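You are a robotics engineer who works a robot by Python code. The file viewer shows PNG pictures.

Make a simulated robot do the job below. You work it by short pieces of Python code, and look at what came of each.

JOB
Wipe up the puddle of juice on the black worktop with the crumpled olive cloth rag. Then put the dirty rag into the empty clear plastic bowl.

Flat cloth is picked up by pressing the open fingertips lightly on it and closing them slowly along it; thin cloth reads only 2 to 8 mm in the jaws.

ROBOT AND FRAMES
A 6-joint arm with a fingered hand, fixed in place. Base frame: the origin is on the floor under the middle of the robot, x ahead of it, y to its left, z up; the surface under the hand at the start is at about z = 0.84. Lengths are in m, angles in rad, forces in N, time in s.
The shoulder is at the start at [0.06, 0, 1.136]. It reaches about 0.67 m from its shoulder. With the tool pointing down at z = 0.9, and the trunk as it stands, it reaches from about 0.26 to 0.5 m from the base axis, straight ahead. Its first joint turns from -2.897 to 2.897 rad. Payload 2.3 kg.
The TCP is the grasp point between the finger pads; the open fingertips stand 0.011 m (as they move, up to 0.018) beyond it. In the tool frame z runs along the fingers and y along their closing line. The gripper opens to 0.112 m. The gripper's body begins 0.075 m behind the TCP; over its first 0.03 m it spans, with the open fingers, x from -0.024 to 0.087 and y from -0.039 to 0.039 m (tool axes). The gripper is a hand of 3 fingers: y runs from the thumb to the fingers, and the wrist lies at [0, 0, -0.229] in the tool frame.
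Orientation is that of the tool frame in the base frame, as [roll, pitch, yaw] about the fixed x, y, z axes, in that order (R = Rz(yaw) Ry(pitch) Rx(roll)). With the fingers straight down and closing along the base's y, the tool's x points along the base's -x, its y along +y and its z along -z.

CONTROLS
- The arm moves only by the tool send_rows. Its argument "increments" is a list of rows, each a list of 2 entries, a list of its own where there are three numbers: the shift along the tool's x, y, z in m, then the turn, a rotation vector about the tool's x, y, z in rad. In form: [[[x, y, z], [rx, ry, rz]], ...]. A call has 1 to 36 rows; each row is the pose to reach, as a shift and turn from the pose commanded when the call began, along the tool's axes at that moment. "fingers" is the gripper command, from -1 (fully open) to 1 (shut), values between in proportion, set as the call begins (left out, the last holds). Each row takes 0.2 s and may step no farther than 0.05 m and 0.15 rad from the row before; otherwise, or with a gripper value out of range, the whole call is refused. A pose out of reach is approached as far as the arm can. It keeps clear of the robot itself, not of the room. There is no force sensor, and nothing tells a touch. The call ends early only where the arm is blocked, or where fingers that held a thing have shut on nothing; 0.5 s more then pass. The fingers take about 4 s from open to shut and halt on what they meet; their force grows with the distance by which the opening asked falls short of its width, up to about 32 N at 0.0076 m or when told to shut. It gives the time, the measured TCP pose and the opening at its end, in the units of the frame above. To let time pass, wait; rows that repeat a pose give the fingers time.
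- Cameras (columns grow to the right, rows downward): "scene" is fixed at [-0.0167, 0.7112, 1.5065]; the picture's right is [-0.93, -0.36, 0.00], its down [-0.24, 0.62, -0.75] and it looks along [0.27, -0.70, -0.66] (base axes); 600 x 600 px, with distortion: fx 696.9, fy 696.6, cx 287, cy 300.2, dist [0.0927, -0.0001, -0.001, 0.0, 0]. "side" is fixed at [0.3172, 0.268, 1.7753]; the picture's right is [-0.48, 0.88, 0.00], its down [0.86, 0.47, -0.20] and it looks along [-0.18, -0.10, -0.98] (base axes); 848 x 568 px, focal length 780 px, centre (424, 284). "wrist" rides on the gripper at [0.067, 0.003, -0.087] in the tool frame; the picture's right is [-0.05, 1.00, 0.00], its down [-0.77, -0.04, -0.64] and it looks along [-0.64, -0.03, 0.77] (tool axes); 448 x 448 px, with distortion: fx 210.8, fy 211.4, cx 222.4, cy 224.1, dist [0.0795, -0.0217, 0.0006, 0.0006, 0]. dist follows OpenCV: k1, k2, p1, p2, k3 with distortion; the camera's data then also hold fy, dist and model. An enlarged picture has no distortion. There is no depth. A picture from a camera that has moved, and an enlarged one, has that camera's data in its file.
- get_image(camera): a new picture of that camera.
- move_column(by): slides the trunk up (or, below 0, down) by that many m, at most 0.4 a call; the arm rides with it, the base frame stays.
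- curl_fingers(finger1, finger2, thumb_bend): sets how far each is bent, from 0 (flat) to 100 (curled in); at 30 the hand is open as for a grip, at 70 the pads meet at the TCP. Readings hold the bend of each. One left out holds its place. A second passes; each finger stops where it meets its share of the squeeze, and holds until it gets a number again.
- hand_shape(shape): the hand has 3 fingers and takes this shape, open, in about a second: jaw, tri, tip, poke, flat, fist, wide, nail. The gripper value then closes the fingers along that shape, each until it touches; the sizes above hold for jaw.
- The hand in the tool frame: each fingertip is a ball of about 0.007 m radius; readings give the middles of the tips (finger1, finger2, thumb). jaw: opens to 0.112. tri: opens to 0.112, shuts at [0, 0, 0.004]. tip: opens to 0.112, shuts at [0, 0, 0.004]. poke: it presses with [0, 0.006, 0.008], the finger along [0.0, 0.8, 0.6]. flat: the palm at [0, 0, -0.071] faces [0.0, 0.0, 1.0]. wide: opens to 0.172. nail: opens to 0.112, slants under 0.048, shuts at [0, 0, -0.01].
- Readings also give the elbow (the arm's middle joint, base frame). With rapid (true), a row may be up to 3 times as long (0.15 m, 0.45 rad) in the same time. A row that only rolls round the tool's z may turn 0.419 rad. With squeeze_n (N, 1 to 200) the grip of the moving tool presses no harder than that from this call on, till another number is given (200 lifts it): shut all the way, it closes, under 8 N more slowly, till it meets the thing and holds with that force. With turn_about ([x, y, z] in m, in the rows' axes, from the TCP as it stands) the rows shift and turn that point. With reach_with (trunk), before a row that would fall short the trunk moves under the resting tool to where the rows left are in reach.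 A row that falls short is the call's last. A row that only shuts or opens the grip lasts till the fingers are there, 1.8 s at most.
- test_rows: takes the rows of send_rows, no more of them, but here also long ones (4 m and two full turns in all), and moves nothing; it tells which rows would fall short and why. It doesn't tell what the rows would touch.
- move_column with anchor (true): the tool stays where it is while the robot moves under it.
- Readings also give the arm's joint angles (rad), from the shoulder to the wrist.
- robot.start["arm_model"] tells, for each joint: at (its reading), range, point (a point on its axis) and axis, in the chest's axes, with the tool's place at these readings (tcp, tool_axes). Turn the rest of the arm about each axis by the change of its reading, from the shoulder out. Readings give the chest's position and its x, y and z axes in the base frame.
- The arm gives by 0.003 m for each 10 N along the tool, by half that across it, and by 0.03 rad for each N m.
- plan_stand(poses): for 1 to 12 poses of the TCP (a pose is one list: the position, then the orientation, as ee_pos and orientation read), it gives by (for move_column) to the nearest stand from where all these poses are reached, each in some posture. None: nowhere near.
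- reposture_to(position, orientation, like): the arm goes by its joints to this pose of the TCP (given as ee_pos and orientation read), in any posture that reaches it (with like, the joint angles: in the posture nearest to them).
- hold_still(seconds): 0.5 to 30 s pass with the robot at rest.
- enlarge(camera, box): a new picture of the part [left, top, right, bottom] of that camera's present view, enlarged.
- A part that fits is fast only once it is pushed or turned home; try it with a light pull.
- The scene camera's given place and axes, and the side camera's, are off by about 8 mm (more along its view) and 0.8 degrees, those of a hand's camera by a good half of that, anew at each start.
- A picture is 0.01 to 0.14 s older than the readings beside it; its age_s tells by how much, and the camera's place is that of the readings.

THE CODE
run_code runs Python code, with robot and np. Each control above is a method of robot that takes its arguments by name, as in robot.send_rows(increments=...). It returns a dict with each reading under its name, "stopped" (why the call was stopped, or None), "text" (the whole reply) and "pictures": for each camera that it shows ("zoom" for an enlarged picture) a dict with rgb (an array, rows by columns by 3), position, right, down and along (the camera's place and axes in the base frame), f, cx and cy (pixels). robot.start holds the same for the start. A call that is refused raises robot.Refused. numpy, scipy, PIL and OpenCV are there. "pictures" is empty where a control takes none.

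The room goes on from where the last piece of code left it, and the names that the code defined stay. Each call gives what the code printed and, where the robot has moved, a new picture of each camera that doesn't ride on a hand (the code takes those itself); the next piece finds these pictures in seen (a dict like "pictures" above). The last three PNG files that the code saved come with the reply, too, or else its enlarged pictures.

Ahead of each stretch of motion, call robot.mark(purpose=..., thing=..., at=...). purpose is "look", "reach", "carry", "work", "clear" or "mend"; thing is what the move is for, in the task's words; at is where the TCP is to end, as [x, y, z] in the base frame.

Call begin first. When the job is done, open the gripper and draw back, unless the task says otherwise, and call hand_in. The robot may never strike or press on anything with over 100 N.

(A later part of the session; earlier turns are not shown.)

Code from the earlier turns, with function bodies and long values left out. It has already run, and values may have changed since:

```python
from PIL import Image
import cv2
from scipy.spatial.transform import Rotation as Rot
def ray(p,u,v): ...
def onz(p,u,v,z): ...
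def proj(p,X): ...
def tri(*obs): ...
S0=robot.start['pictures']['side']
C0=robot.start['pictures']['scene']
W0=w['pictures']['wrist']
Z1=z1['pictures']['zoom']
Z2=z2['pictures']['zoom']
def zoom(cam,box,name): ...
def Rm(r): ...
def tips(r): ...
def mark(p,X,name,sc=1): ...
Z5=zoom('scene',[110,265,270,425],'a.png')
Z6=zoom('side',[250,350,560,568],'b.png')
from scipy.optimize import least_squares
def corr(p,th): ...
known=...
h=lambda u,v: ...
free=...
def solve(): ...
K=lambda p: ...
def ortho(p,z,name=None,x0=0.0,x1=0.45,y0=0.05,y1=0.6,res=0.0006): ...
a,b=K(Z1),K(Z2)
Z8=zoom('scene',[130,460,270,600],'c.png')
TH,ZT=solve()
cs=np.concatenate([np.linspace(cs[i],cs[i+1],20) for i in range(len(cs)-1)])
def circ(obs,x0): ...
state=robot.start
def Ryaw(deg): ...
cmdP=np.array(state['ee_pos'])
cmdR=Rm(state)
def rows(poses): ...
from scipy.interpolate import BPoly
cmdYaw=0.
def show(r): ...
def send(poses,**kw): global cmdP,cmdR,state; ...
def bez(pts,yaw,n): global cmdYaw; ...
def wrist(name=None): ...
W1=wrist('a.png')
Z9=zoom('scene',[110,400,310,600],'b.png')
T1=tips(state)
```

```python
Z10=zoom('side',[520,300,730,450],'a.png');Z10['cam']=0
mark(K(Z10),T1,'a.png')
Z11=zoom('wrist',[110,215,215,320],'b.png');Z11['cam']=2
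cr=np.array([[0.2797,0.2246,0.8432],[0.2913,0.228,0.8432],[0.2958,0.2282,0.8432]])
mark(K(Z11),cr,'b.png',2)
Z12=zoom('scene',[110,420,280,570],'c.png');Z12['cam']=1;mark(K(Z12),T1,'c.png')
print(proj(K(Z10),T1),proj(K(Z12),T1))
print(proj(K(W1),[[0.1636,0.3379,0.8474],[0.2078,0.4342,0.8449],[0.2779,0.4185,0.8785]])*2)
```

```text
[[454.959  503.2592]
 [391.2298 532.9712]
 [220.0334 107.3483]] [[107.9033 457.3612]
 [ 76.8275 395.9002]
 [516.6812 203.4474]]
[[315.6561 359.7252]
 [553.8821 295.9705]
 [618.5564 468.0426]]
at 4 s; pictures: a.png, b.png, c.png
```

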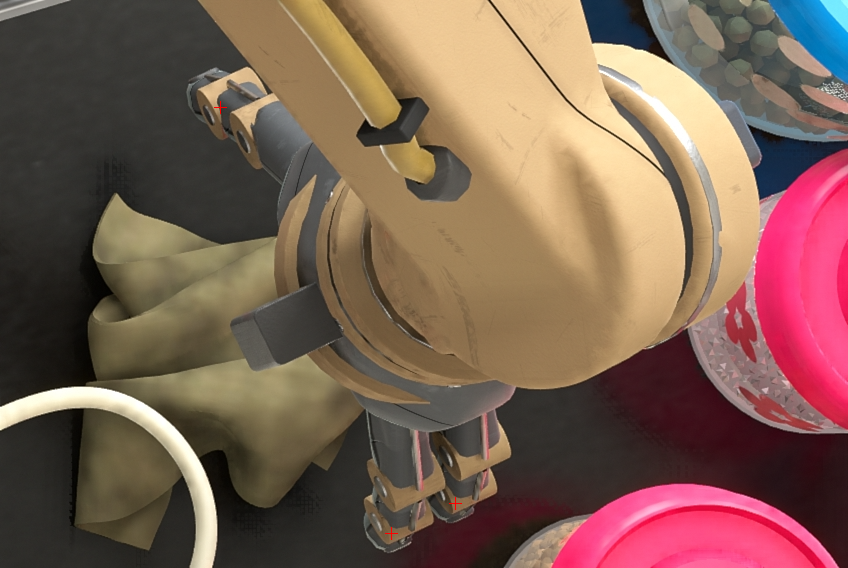

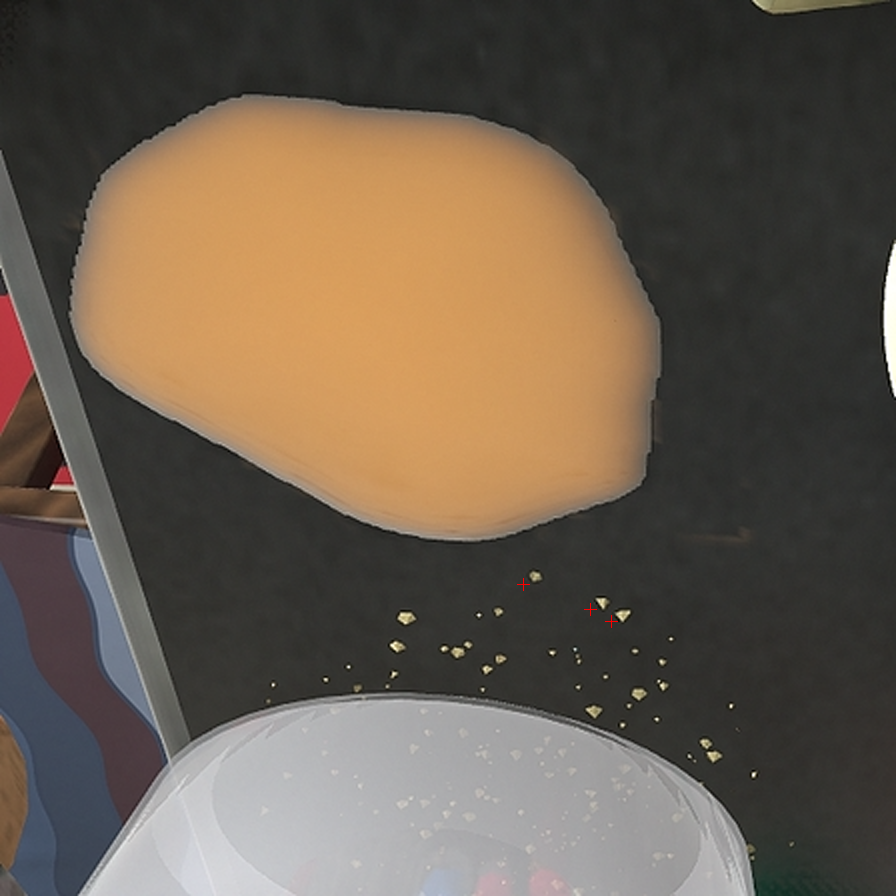

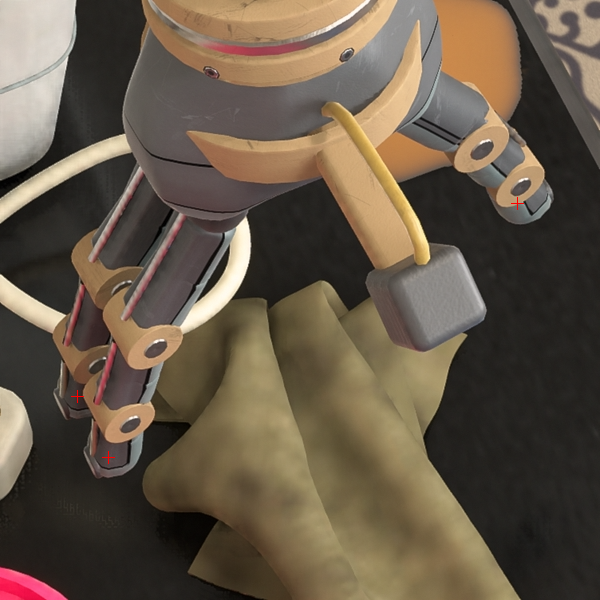

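```python
known+=[(Z12,T1[0],113,454,5),(Z12,T1[1],82,395,5),(Z12,T1[2],527,200,5),(Z10,T1[0],450,497,6),(Z10,T1[1],388,526,6),(Z10,T1[2],213,96,6)]
g=lambda p,u,v,s=1.:(p,(u+.5)/2-.5,(v+.5)/2-.5,s)
free[0][1].append(g(Z11,536,576,2));free[1][1].append(g(Z11,602,602,2));free[2][1].append(g(Z11,623,615,2))
free[4][1].append(g(W1,321,357));free[6][1].append(g(W1,560,294));free[7][1].append(g(W1,623,465))
free.append((0,[(Z1,686,151,4),(Z2,426,570,3),g(W1,340,58,1.5)]))
free.append((0,[(Z1,731,218,3),g(W1,450,25,1.5)]))
TH,ZT=solve()
m=(Z1['rgb'][...,0].astype(int)-Z1['rgb'][...,2]>20)&(Z1['rgb'][...,0]>90)
n,lab=cv2.connectedComponents(m.astype(np.uint8));m=(lab==lab[220,160]).astype(np.uint8)
c=max(cv2.findContours(m,cv2.RETR_EXTERNAL,cv2.CHAIN_APPROX_NONE)[0],key=len)[::15,0]
PUD=np.array([onz(K(Z1),u,v,ZT) for u,v in c]);PC=PUD.mean(0)
e0,e1=onz(K(Z1),0,148,ZT),onz(K(Z1),497,0,ZT);E=(e1-e0)/np.linalg.norm(e1-e0);N=np.array([E[1],-E[0],0])
en=lambda X:np.stack([(np.array(X)-PC)@E,(np.array(X)-PC)@N],-1)
print(PC,E,N,'edge',en(e0),'pud',en(PUD).min(0),en(PUD).max(0))
B=circ([(Z5,48,200),(Z5,290,39),(Z5,478,165),(Z5,230,334),(Z5,100,292),(Z5,400,290),(Z6,65,130),(Z6,240,290),(Z6,115,238),(Z6,370,228),(W0,164,128),(W0,269,128),(W0,218,72),(W0,220,184)],[.33,.15,.91,.07])[0]
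print('bowl',B,en(B[:3]),'cord',en([[.283,.328,0],[.265,.3255,0],[.244,.3355,0],[.228,.354,0],[.2257,.3755,0]]))
print('mixer',[en(onz(K(Z6),*uv,.95)) for uv in [(600,240),(400,296),(80,425)]])
```

```text
[[-0.0074  0.0006  0.0049 -0.0099  0.0015  0.002 ]
 [ 0.0034 -0.0008 -0.0085 -0.001   0.0102  0.0016]
 [ 0.0018 -0.0044  0.0042 -0.0049 -0.0017 -0.0013]] 0.8417427197433576 0.0012283027817577429
[[0.2807 0.2257 0.8424]
 [0.2924 0.229  0.8424]
 [0.2969 0.2292 0.8425]
 [0.2933 0.2571 0.8424]
 [0.1646 0.3397 0.8465]
 [0.2613 0.3736 0.852 ]
 [0.2093 0.436  0.8443]
 [0.2795 0.4199 0.8776]
 [0.3212 0.3045 0.9717]
 [0.3215 0.3321 0.9714]
 [0.3976 0.2419 0.9715]
 [0.4336 0.2092 0.9713]
 [0.4611 0.1784 0.9729]
 [0.4885 0.1815 0.9732]
 [0.1078 0.4208 0.854 ]
 [0.1223 0.4487 0.8498]]
[-1.5  0.1  0.5 -1.1  0.2  0.2  0.7 -0.2 -0.9 -0.1  1.1  0.2  0.6 -1.5
  0.8 -0.8 -0.3 -0.2  0.2 -0.5 -0.4 -0.7 -0.2  0.3  0.1  0.  -0.3 -0.2
  0.2  0.7 -1.   0.1 -1.1  0.6 -0.1  0.4 -0.1  0.4 -0.5 -1.2 -0.3  0.3
 -0.3  0.1 -0.1  0.6  0.9 -0.1  0.1  0.2  0.1  0.1 -0.2  0.2 -0.1  0.2
  0.   0.1 -0.2  0.1  0.3 -0.1 -0.1  0.2  0.1  0.   0.2  0.1 -0.1  0.9
 -0.1 -0.3 -0.   0.   0.   0.  -0.   0.  -0.   0.2  0.2  0.1  0.3 -0.
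 -0.1 -0.1  0.   0.  -0.   0.1  0.1  0.   0.1 -0.3 -0.5 -0.3  0.5  0.1
  0.5 -0.2 -0.4  0.4  0.5  0.3  0.9 -0.4  0.2 -0.5 -0.2  0.1 -0.8 -0.1
  0.6 -0.1 -0.6  0.1 -1.2  0.6 -0.1 -0.   0.2 -0.8  0.6 -0.2  0.2  0.2
 -0.1  0.4 -0.2  0.1 -0.1 -0.2 -0.1 -0.2 -0.2  0.   0.3 -0.1  0.1 -0.2
  0.   0.1  0.4 -0.3 -0. ]
[0.2226 0.2522 0.8417] [-0.7081  0.7061  0.    ] [0.7061 0.7081 0.    ] edge [-0.0586 -0.0426] pud [-0.0514 -0.0401] [0.0395 0.0425]
bowl [0.3258 0.1539 0.9141 0.072 ] [-0.1425  0.0032] cord [[0.0108 0.0963]
 [0.0218 0.0818]
 [0.0437 0.0741]
 [0.0681 0.0759]
 [0.0849 0.0895]]
mixer [array([-0.0156,  0.0952]), array([-0.0974,  0.0932]), array([-0.2303,  0.1044])]
at 4 s; pictures: none, as the robot has not moved
```

```python
G=[.180,.398,.8605]
robot.mark(purpose='reach',thing='crumpled olive cloth rag',at=G)
send(bez([G],-37,7))
if not state['stopped']:
    send([(cmdP,cmdR)]*3,fingers=1)
print(state['text'])
W2=wrist('a.png');zoom('scene',[110,400,310,600],'b.png');
```

```text
{'stopped': None, 'clock': 5.6, 'ee_pos': [0.1816, 0.3979, 0.8606], 'orientation': [-3.14, 0.002, 2.493], 'gripper_width': 0.112, 'bend': [30.0, 30.0, 30.0], 'fingertips': [[0.0101, 0.062, 0.0054], [-0.0098, 0.0619, 0.0049], [-0.0004, -0.0639, 0.0046]]} 
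tips [[0.211  0.4534 0.8551]
 [0.2268 0.4413 0.8556]
 [0.1433 0.3467 0.8561]]
{'stopped': None, 'clock': 11.2, 'ee_pos': [0.1817, 0.3978, 0.8608], 'orientation': [-3.14, 0.002, 2.493], 'gripper_width': 0.0, 'bend': [72.0, 72.0, 70.0], 'fingertips': [[0.0109, 0.0025, 0.005], [-0.0105, 0.002, 0.0051], [0.0009, -0.0079, 0.0036]]} 
tips [[0.1745 0.4064 0.8558]
 [0.1913 0.393  0.8557]
 [0.1762 0.392  0.8572]]
clock: 11.2
ee_pos: [0.1817, 0.3978, 0.8608]
orientation: [-3.14, 0.002, 2.493]
gripper_width: 0.0
shape: jaw
bend: [72.0, 72.0, 70.0]
fingertips: [[0.0109, 0.0025, 0.005], [-0.0105, 0.002, 0.0051], [0.0009, -0.0079, 0.0036]]
joint angles: [-1.271, 1.208, 0.0, 0.99, -0.298, 1.105, 0.047]
elbow: [0.1285, 0.2124, 1.1911]
joints allow a turn about the tool's z of: [2.967, -2.967]
trunk travel left (down, up): [-0.491, 0.099]
chest position: [-0.0008, 0.0019, 1.1362]
chest axes: [[1.0, 0.0, 0.0008], [0.0, 1.0, -0.0024], [-0.0008, 0.0024, 1.0]]
at 11 s; pictures: scene, side, a.png, b.png
```

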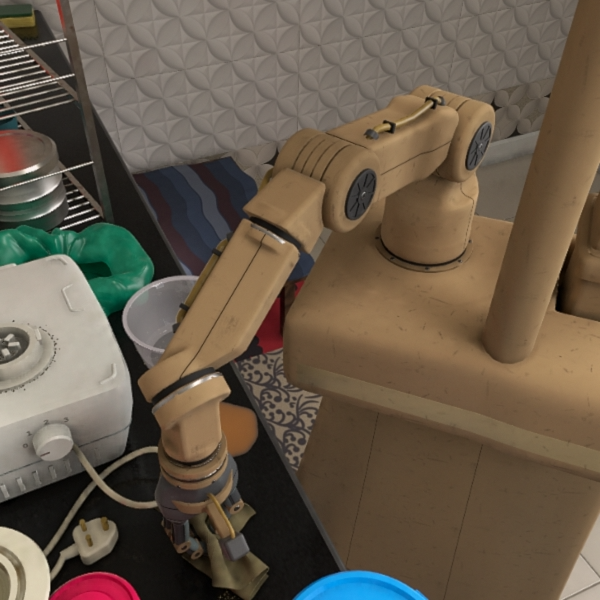

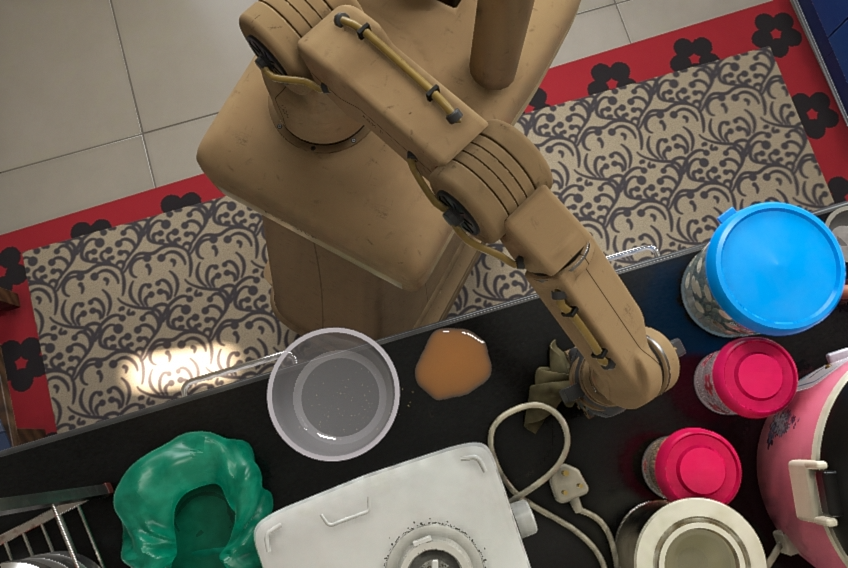

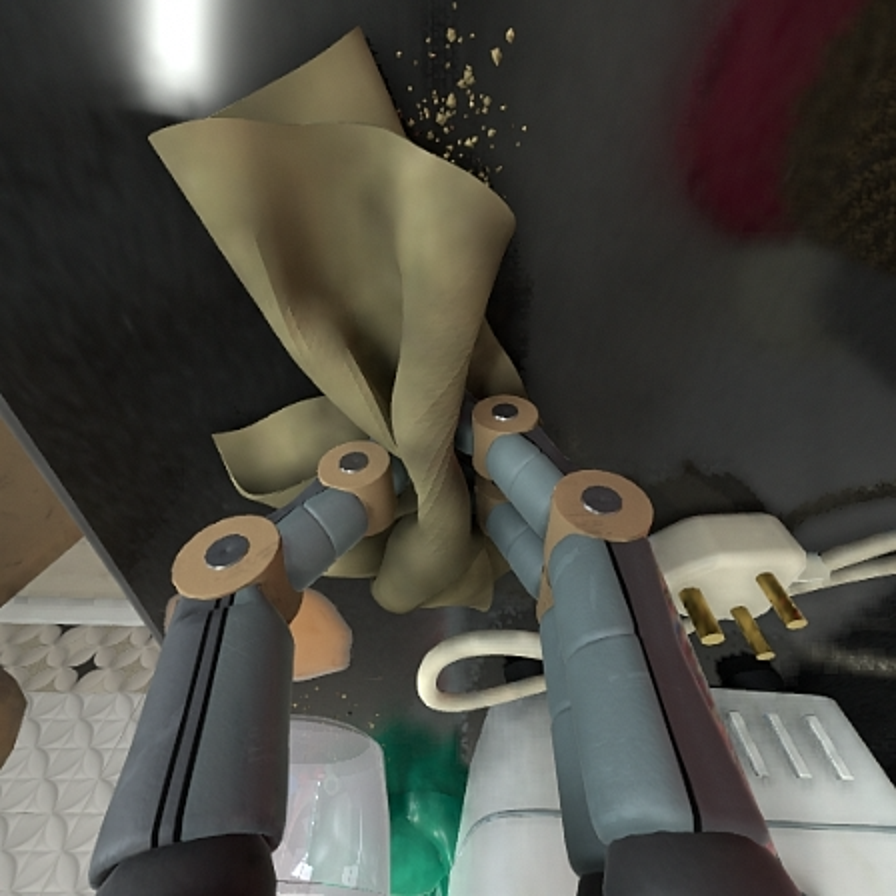

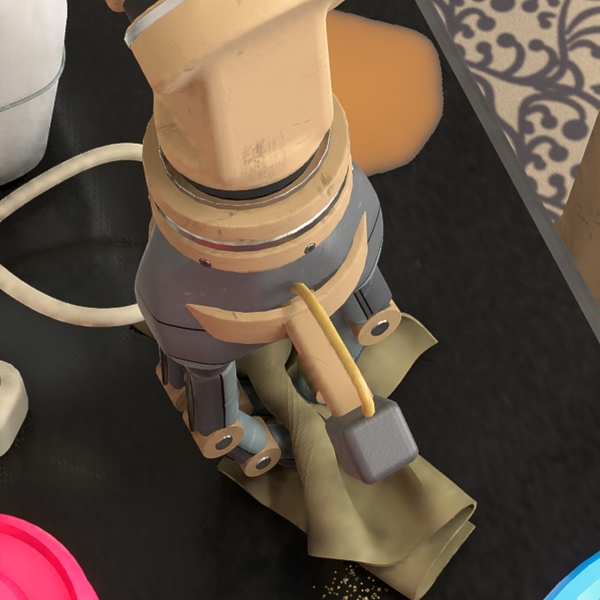

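```python
def P(e,n,z): 
    X=PC+e*E+n*N;X[2]=z;return X
robot.mark(purpose='carry',thing='crumpled olive cloth rag',at=P(.085,0,.925).tolist())
send(bez([P(.145,.04,.88),P(.135,.0,.92),P(.085,0,.925)],-45,12))
W3=wrist('a.png');zoom('scene',[110,350,350,590],'b.png');zoom('side',[380,270,680,470],'c.png');
```

```text
{'stopped': None, 'clock': 14.0, 'ee_pos': [0.1643, 0.3124, 0.9254], 'orientation': [3.137, -0.002, 2.357], 'gripper_width': 0.0, 'bend': [72.0, 72.0, 70.0], 'fingertips': [[0.0109, 0.0025, 0.005], [-0.0105, 0.002, 0.0051], [0.0009, -0.0079, 0.0036]]} 
tips [[0.1584 0.3219 0.9204]
 [0.1732 0.3064 0.9203]
 [0.1581 0.3075 0.9218]]
at 15 s; pictures: scene, side, a.png, b.png, c.png
```

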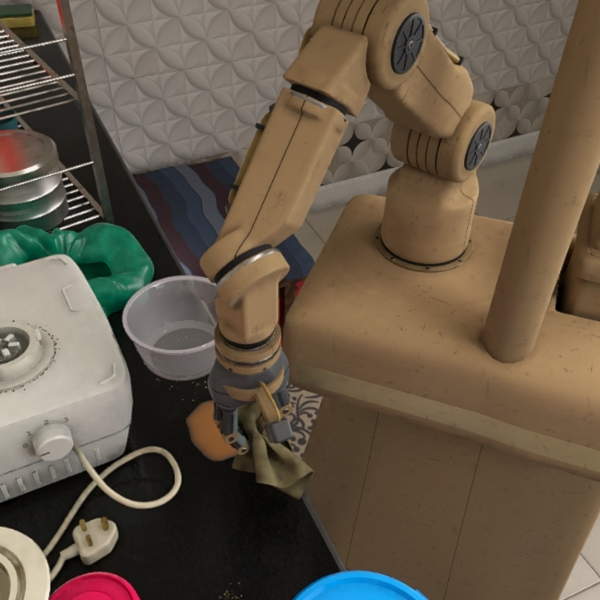

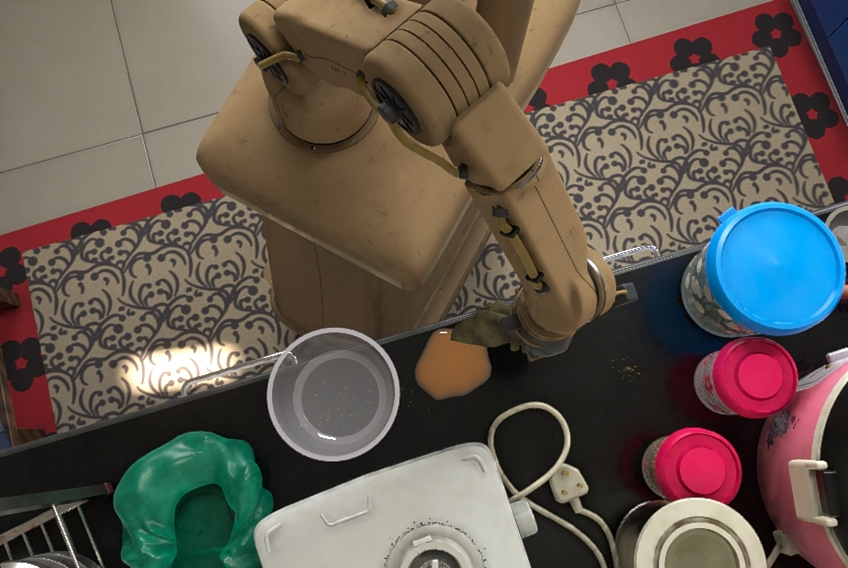

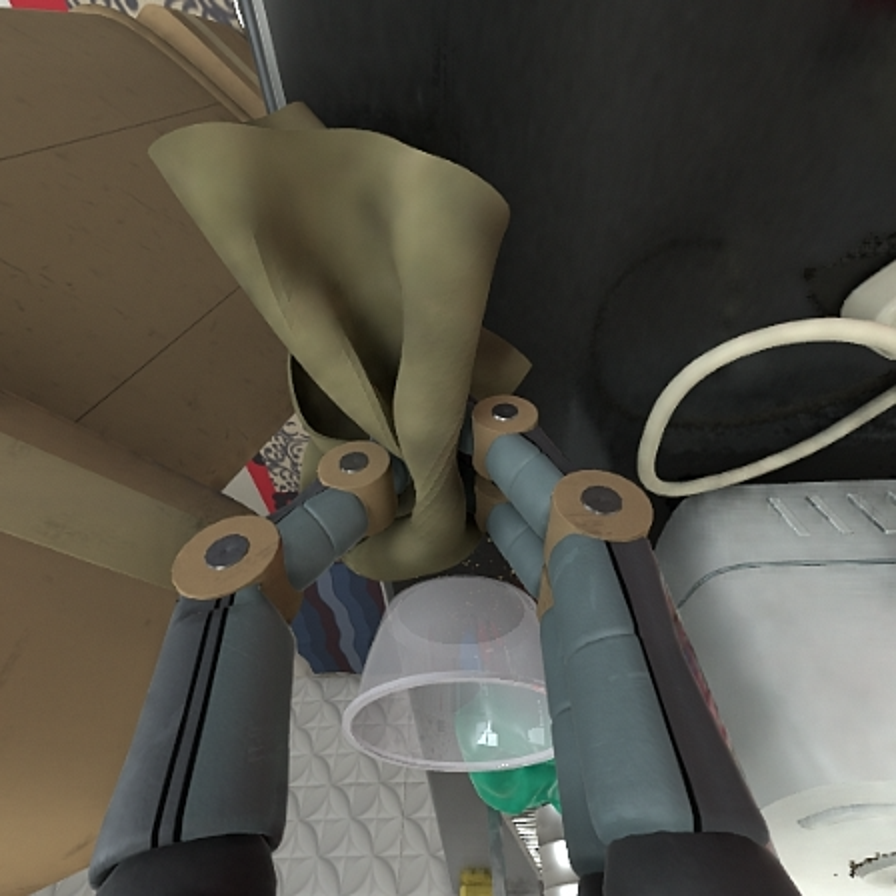

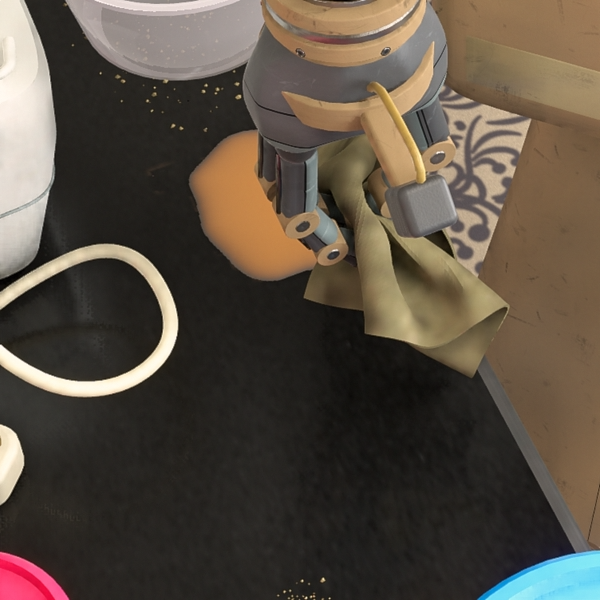

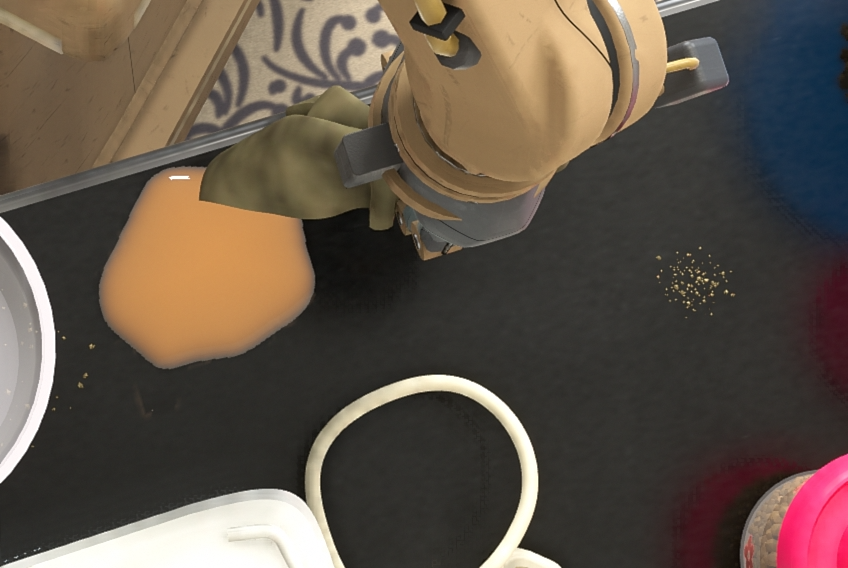

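```python
Zs=zoom('scene',[110,350,350,590],'b.png');Zs['cam']=1
for a,b in [((510,306),(148,151)),((474,377),(300,102)),((304,297),(532,365))]:
    X,e=tri((K(Zs),*a),(K(W3),b[0]/2,b[1]/2));print(X,en(X)-en(state['ee_pos']),e)
robot.mark(purpose='work',thing='puddle of juice',at=P(.005,-.003,.859).tolist())
send(bez([P(.04,-.003,.92),P(.015,-.003,.885),P(.005,-.003,.859)],-45,12))
def look():
    global Wn,Zc,Zd
    Wn=wrist('a.png');Zc=zoom('scene',[100,300,340,540],'b.png');Zd=zoom('side',[300,270,600,470],'c.png');Zc['cam']=1;Zd['cam']=0
look()
```

```text
[0.0914 0.3237 0.9219] [ 0.0596 -0.0435] [0.0006, 0.0006]
[0.1003 0.3394 0.8902] [ 0.0644 -0.0261] [0.0002, 0.0002]
[0.1755 0.3365 0.9031] [0.0091 0.025 ] [0.0004, 0.0004]
{'stopped': None, 'clock': 19.9, 'ee_pos': [0.2179, 0.2524, 0.8594], 'orientation': [3.139, 0.0, 2.357], 'gripper_width': 0.0, 'bend': [72.0, 72.0, 70.0], 'fingertips': [[0.0097, 0.0011, 0.0053], [-0.0105, 0.002, 0.0051], [0.0009, -0.0079, 0.0036]]} 
tips [[0.2118 0.26   0.8541]
 [0.2268 0.2464 0.8543]
 [0.2117 0.2475 0.8558]]
at 20 s; pictures: scene, side, a.png, b.png, c.png
```

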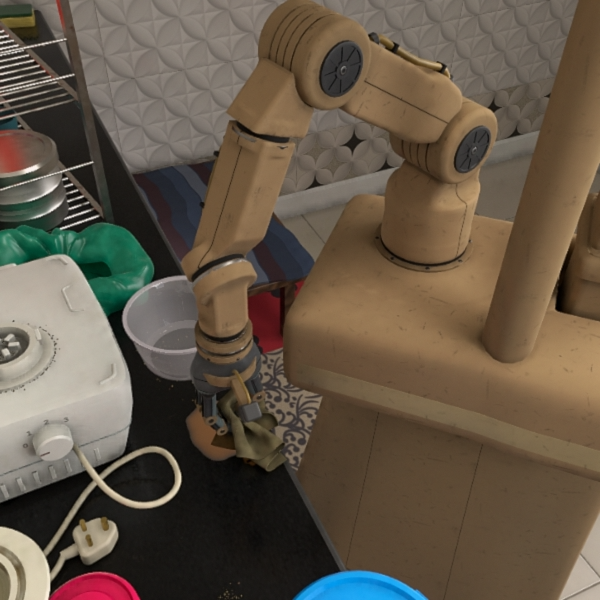

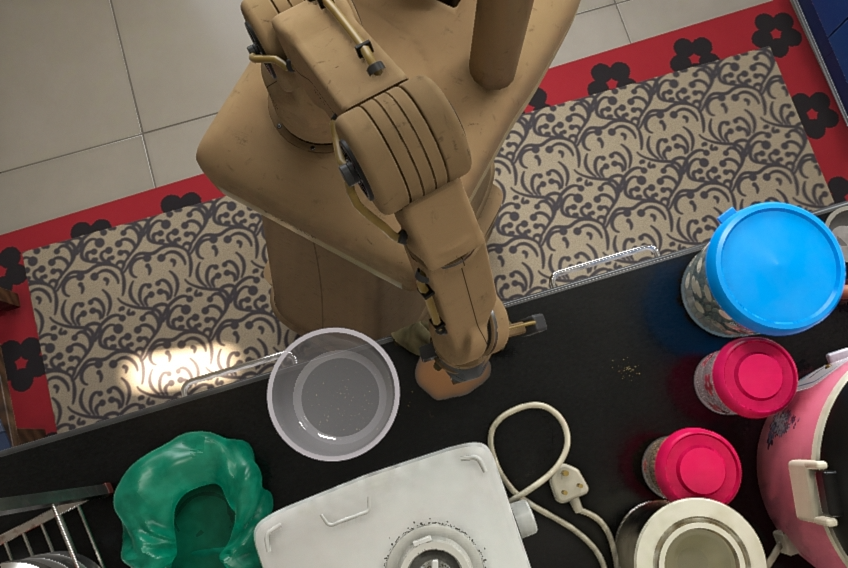

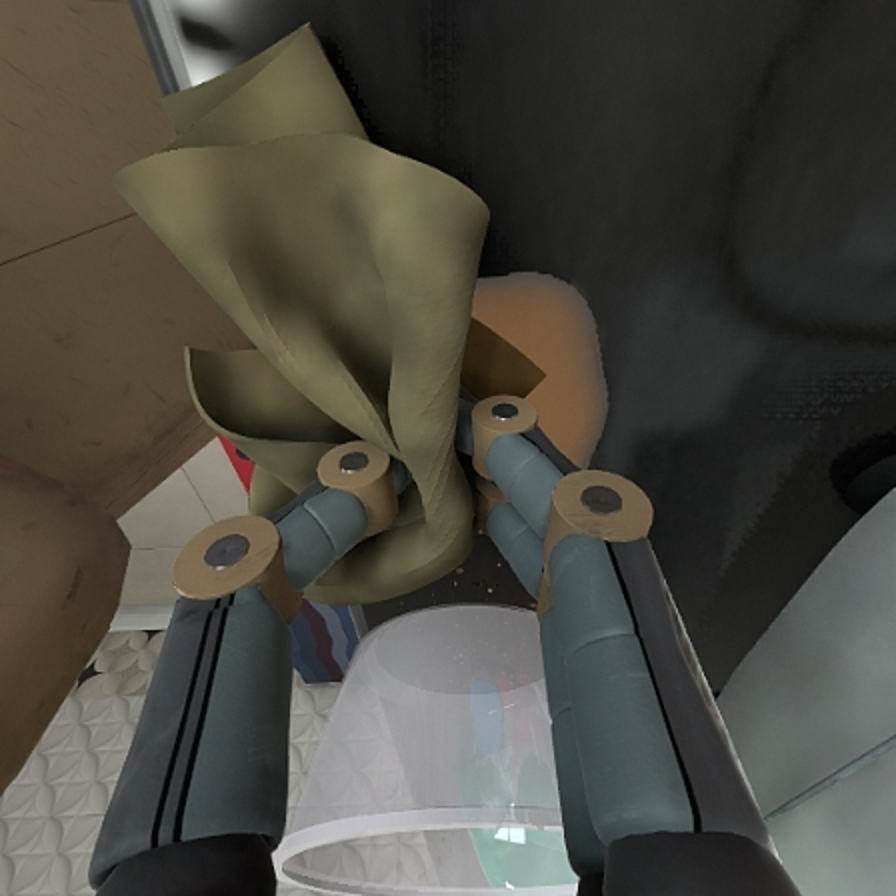

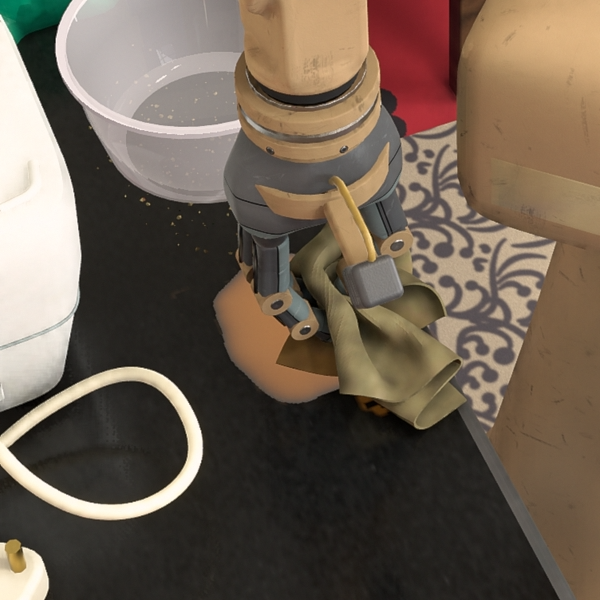

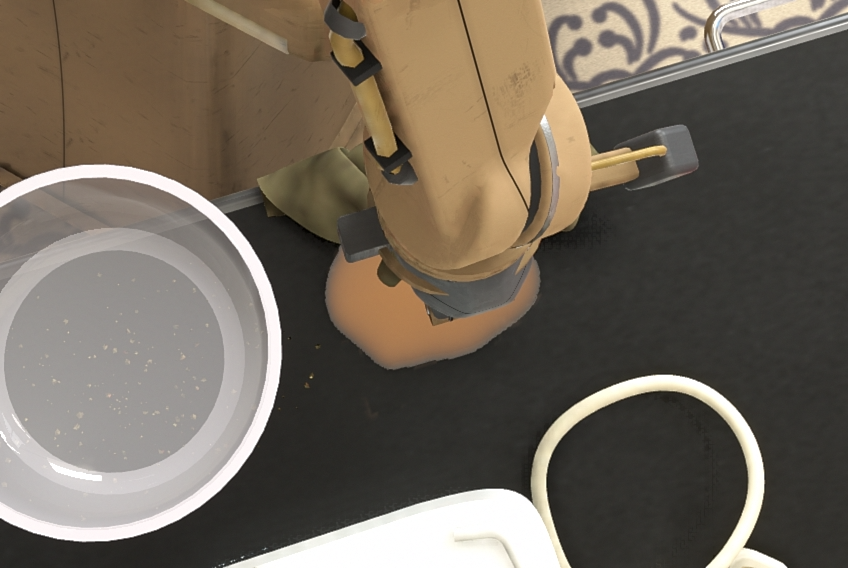

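```python
def tool(X): return (np.array(X)-state['ee_pos'])@Rm(state)
for a,b in [((307,329),(505,411)),((278,305),(600,498)),((398,245),(227,552)),((277,364),(546,375))]:
    X,e=tri((K(Zc),*a),(K(Wn),b[0]/2,b[1]/2));print(X,tool(X),e)
print('front tip',en(onz(K(Zd),258,180,.855)),en(onz(K(Zd),266,215,.845)),'box',tool(onz(K(Zd),338,235,1.0)))
ortho(K(Zd),ZT,'a.png',.12,.36,.12,.40,.0004);
```

```text
[0.215  0.2745 0.8687] [ 0.0177  0.0137 -0.0092] [0.0014, 0.0014]
[0.2249 0.2823 0.8913] [ 0.0161  0.0262 -0.0319] [0.001, 0.001]
[0.1866 0.2319 0.8932] [ 0.0077 -0.0365 -0.0339] [0.0012, 0.0012]
[0.2298 0.2794 0.8424] [0.0106 0.0274 0.0171] [0.001, 0.001]
front tip [-0.0644 -0.0504] [-0.0653 -0.0366] box [-0.0462 -0.0003 -0.1406]
at 20 s; pictures: a.png
```

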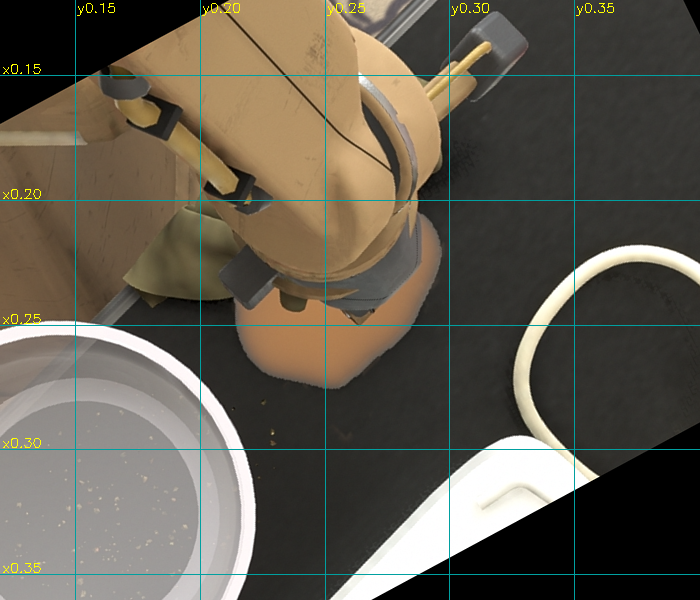

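```python
from scipy.interpolate import CubicSpline, PchipInterpolator
def path(wps,n):
    # wps: (e,n,z,yaw); smooth path at near constant speed
    global cmdYaw
    Q=np.array([[*cmdP,cmdYaw]]+[[*P(*w[:3]),w[3]] for w in wps])
    d=np.r_[0,np.cumsum(np.linalg.norm(np.diff(Q*[1,1,1,.0007],axis=0),axis=1))]
    S=PchipInterpolator(d,Q)
    v=np.minimum(1,np.minimum(np.arange(1,n+1),np.arange(n,0,-1))/3.);s=np.cumsum(v)/v.sum()*d[-1]
    cmdYaw=Q[-1,3]
    return [(q[:3],Ryaw(q[3])) for q in S(s)]
z=.857
robot.mark(purpose='work',thing='puddle of juice',at=P(.055,.015,z).tolist())
send(path([(-.008,.008,z,-45),(-.011,.026,z,-45),(-.002,.039,z,-45),(.018,.030,z,-45),(.055,.015,z,-45)],36))
look()
```

```text
{'stopped': None, 'clock': 27.7, 'ee_pos': [0.1966, 0.3007, 0.8559], 'orientation': [3.141, 0.002, 2.359], 'gripper_width': 0.0, 'bend': [72.0, 72.0, 70.0], 'fingertips': [[0.0097, 0.0011, 0.0053], [-0.0105, 0.002, 0.0051], [0.0009, -0.0079, 0.0036]]} 
tips [[0.1905 0.3083 0.8506]
 [0.2055 0.2947 0.8508]
 [0.1904 0.2957 0.8523]]
at 28 s; pictures: scene, side, a.png, b.png, c.png
```

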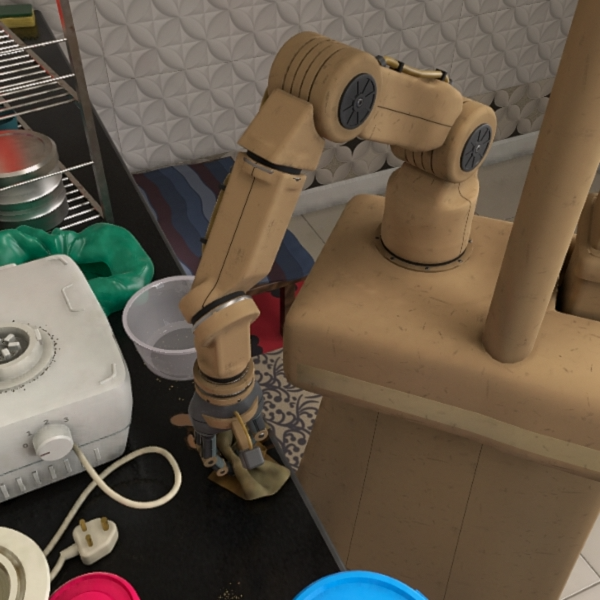

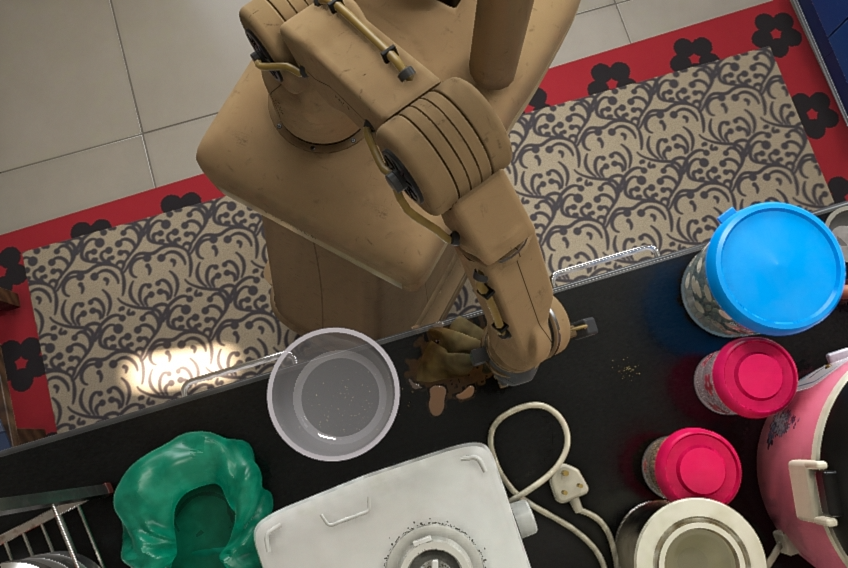

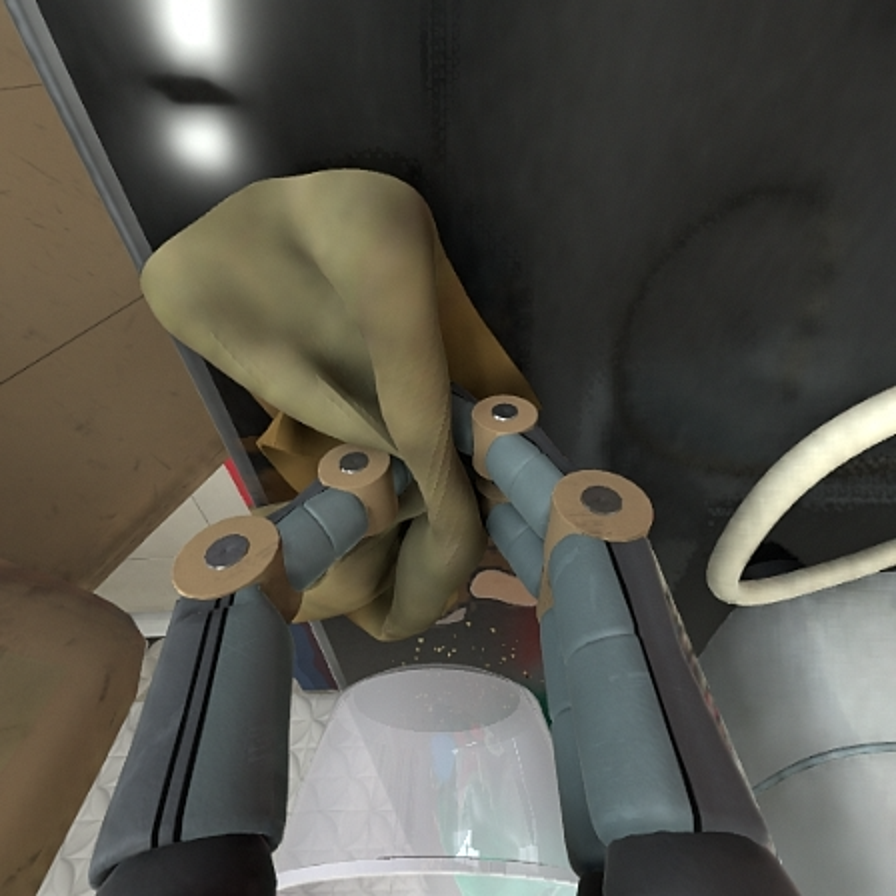

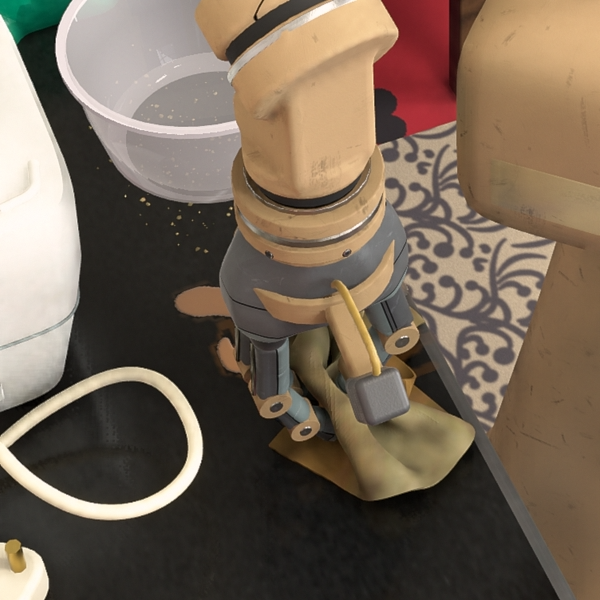

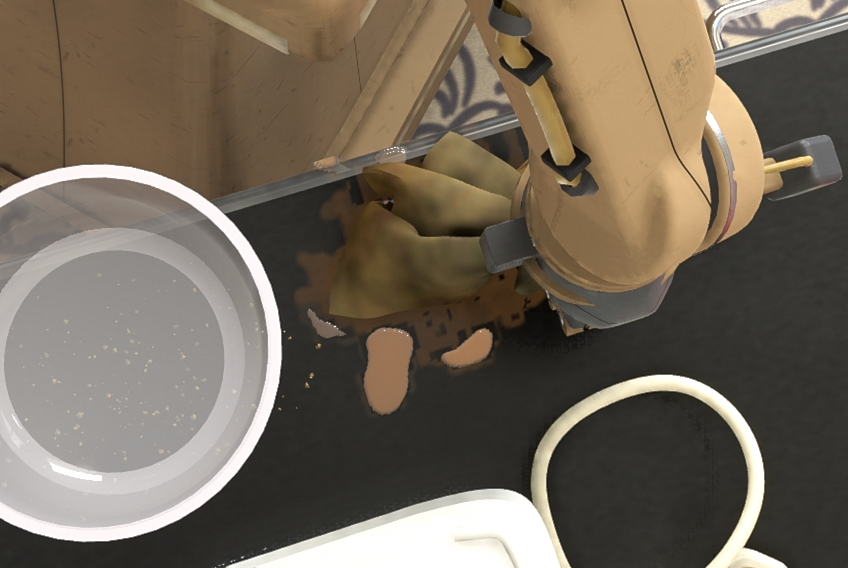

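```python
def omap(p,name,z=None,e0=-.13,e1=.15,n0=-.08,n1=.11,res=.0003,gain=1.6):
    z=ZT if z is None else z
    es=np.arange(e0,e1,res);ns=np.arange(n0,n1,res)
    nn,ee=np.meshgrid(ns,es,indexing='ij')
    X=PC+ee.reshape(-1,1)*E+nn.reshape(-1,1)*N;X[:,2]=z
    uv=proj(K(p),X).reshape(len(ns),len(es),2).astype(np.float32)
    im=cv2.remap(np.ascontiguousarray(p['rgb']),uv[...,0],uv[...,1],cv2.INTER_CUBIC)
    im=np.clip(im*float(gain),0,255).astype(np.uint8)
    for a in np.arange(np.ceil(n0/.02)*.02,n1,.02):
        r=int((a-n0)/res);cv2.putText(im,'%.2f'%a,(2,r+4),0,.4,(255,255,0))
        for b in np.arange(np.ceil(e0/.02)*.02,e1,.02):
            c=int((b-e0)/res);cv2.circle(im,(c,r),1,(0,255,255),-1);cv2.putText(im,'%.2f'%b,(c-15,len(ns)-5),0,.4,(255,255,0))
    Image.fromarray(im).save(name)
Ze=zoom('side',[375,295,575,430],'b.png');Ze['cam']=0
omap(Ze,'a.png');omap(Zc,'c.png')
```

```text
at 28 s; pictures: b.png, a.png, c.png
```

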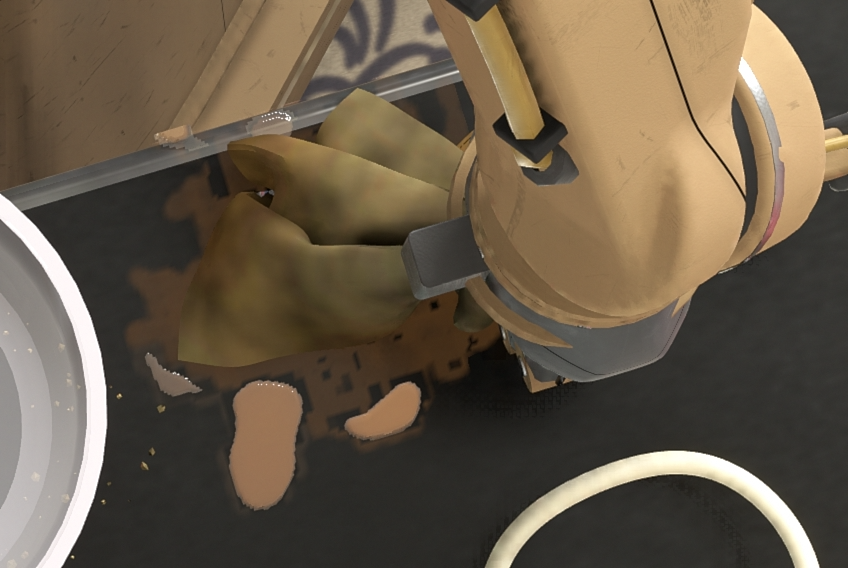

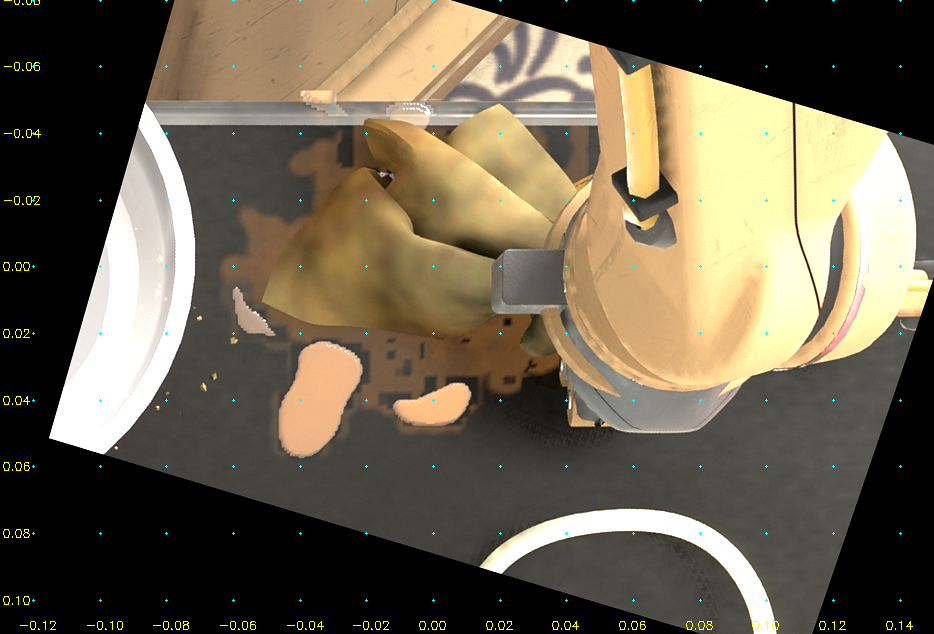

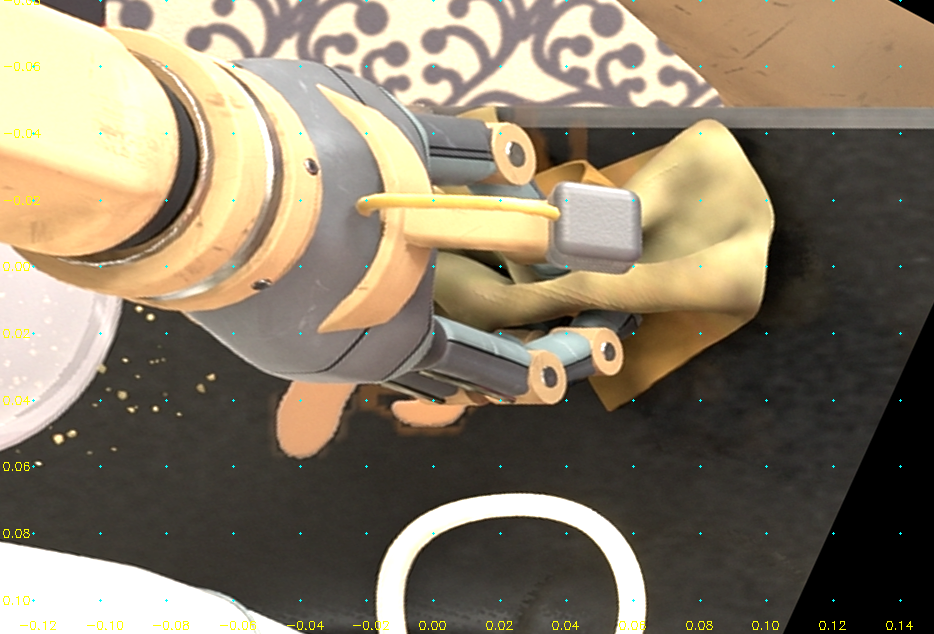

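```python
z=.857
robot.mark(purpose='work',thing='puddle of juice',at=P(.012,.040,z).tolist())
send(path([(.045,.022,.882,-40),(.028,.035,.884,-27),(.018,.038,.864,-25),(.012,.040,z,-25)],18))
look();omap(Zd,'c.png')
```

```text
{'stopped': None, 'clock': 32.1, 'ee_pos': [0.2425, 0.2886, 0.8573], 'orientation': [-3.141, 0.0, 2.701], 'gripper_width': 0.0, 'bend': [72.0, 72.0, 70.0], 'fingertips': [[0.0096, 0.0021, 0.0051], [-0.0105, 0.002, 0.0051], [0.0009, -0.0079, 0.0036]]} 
tips [[0.2347 0.2946 0.8522]
 [0.2528 0.2859 0.8522]
 [0.2383 0.2818 0.8537]]
at 32 s; pictures: scene, side, a.png, b.png, c.png
```

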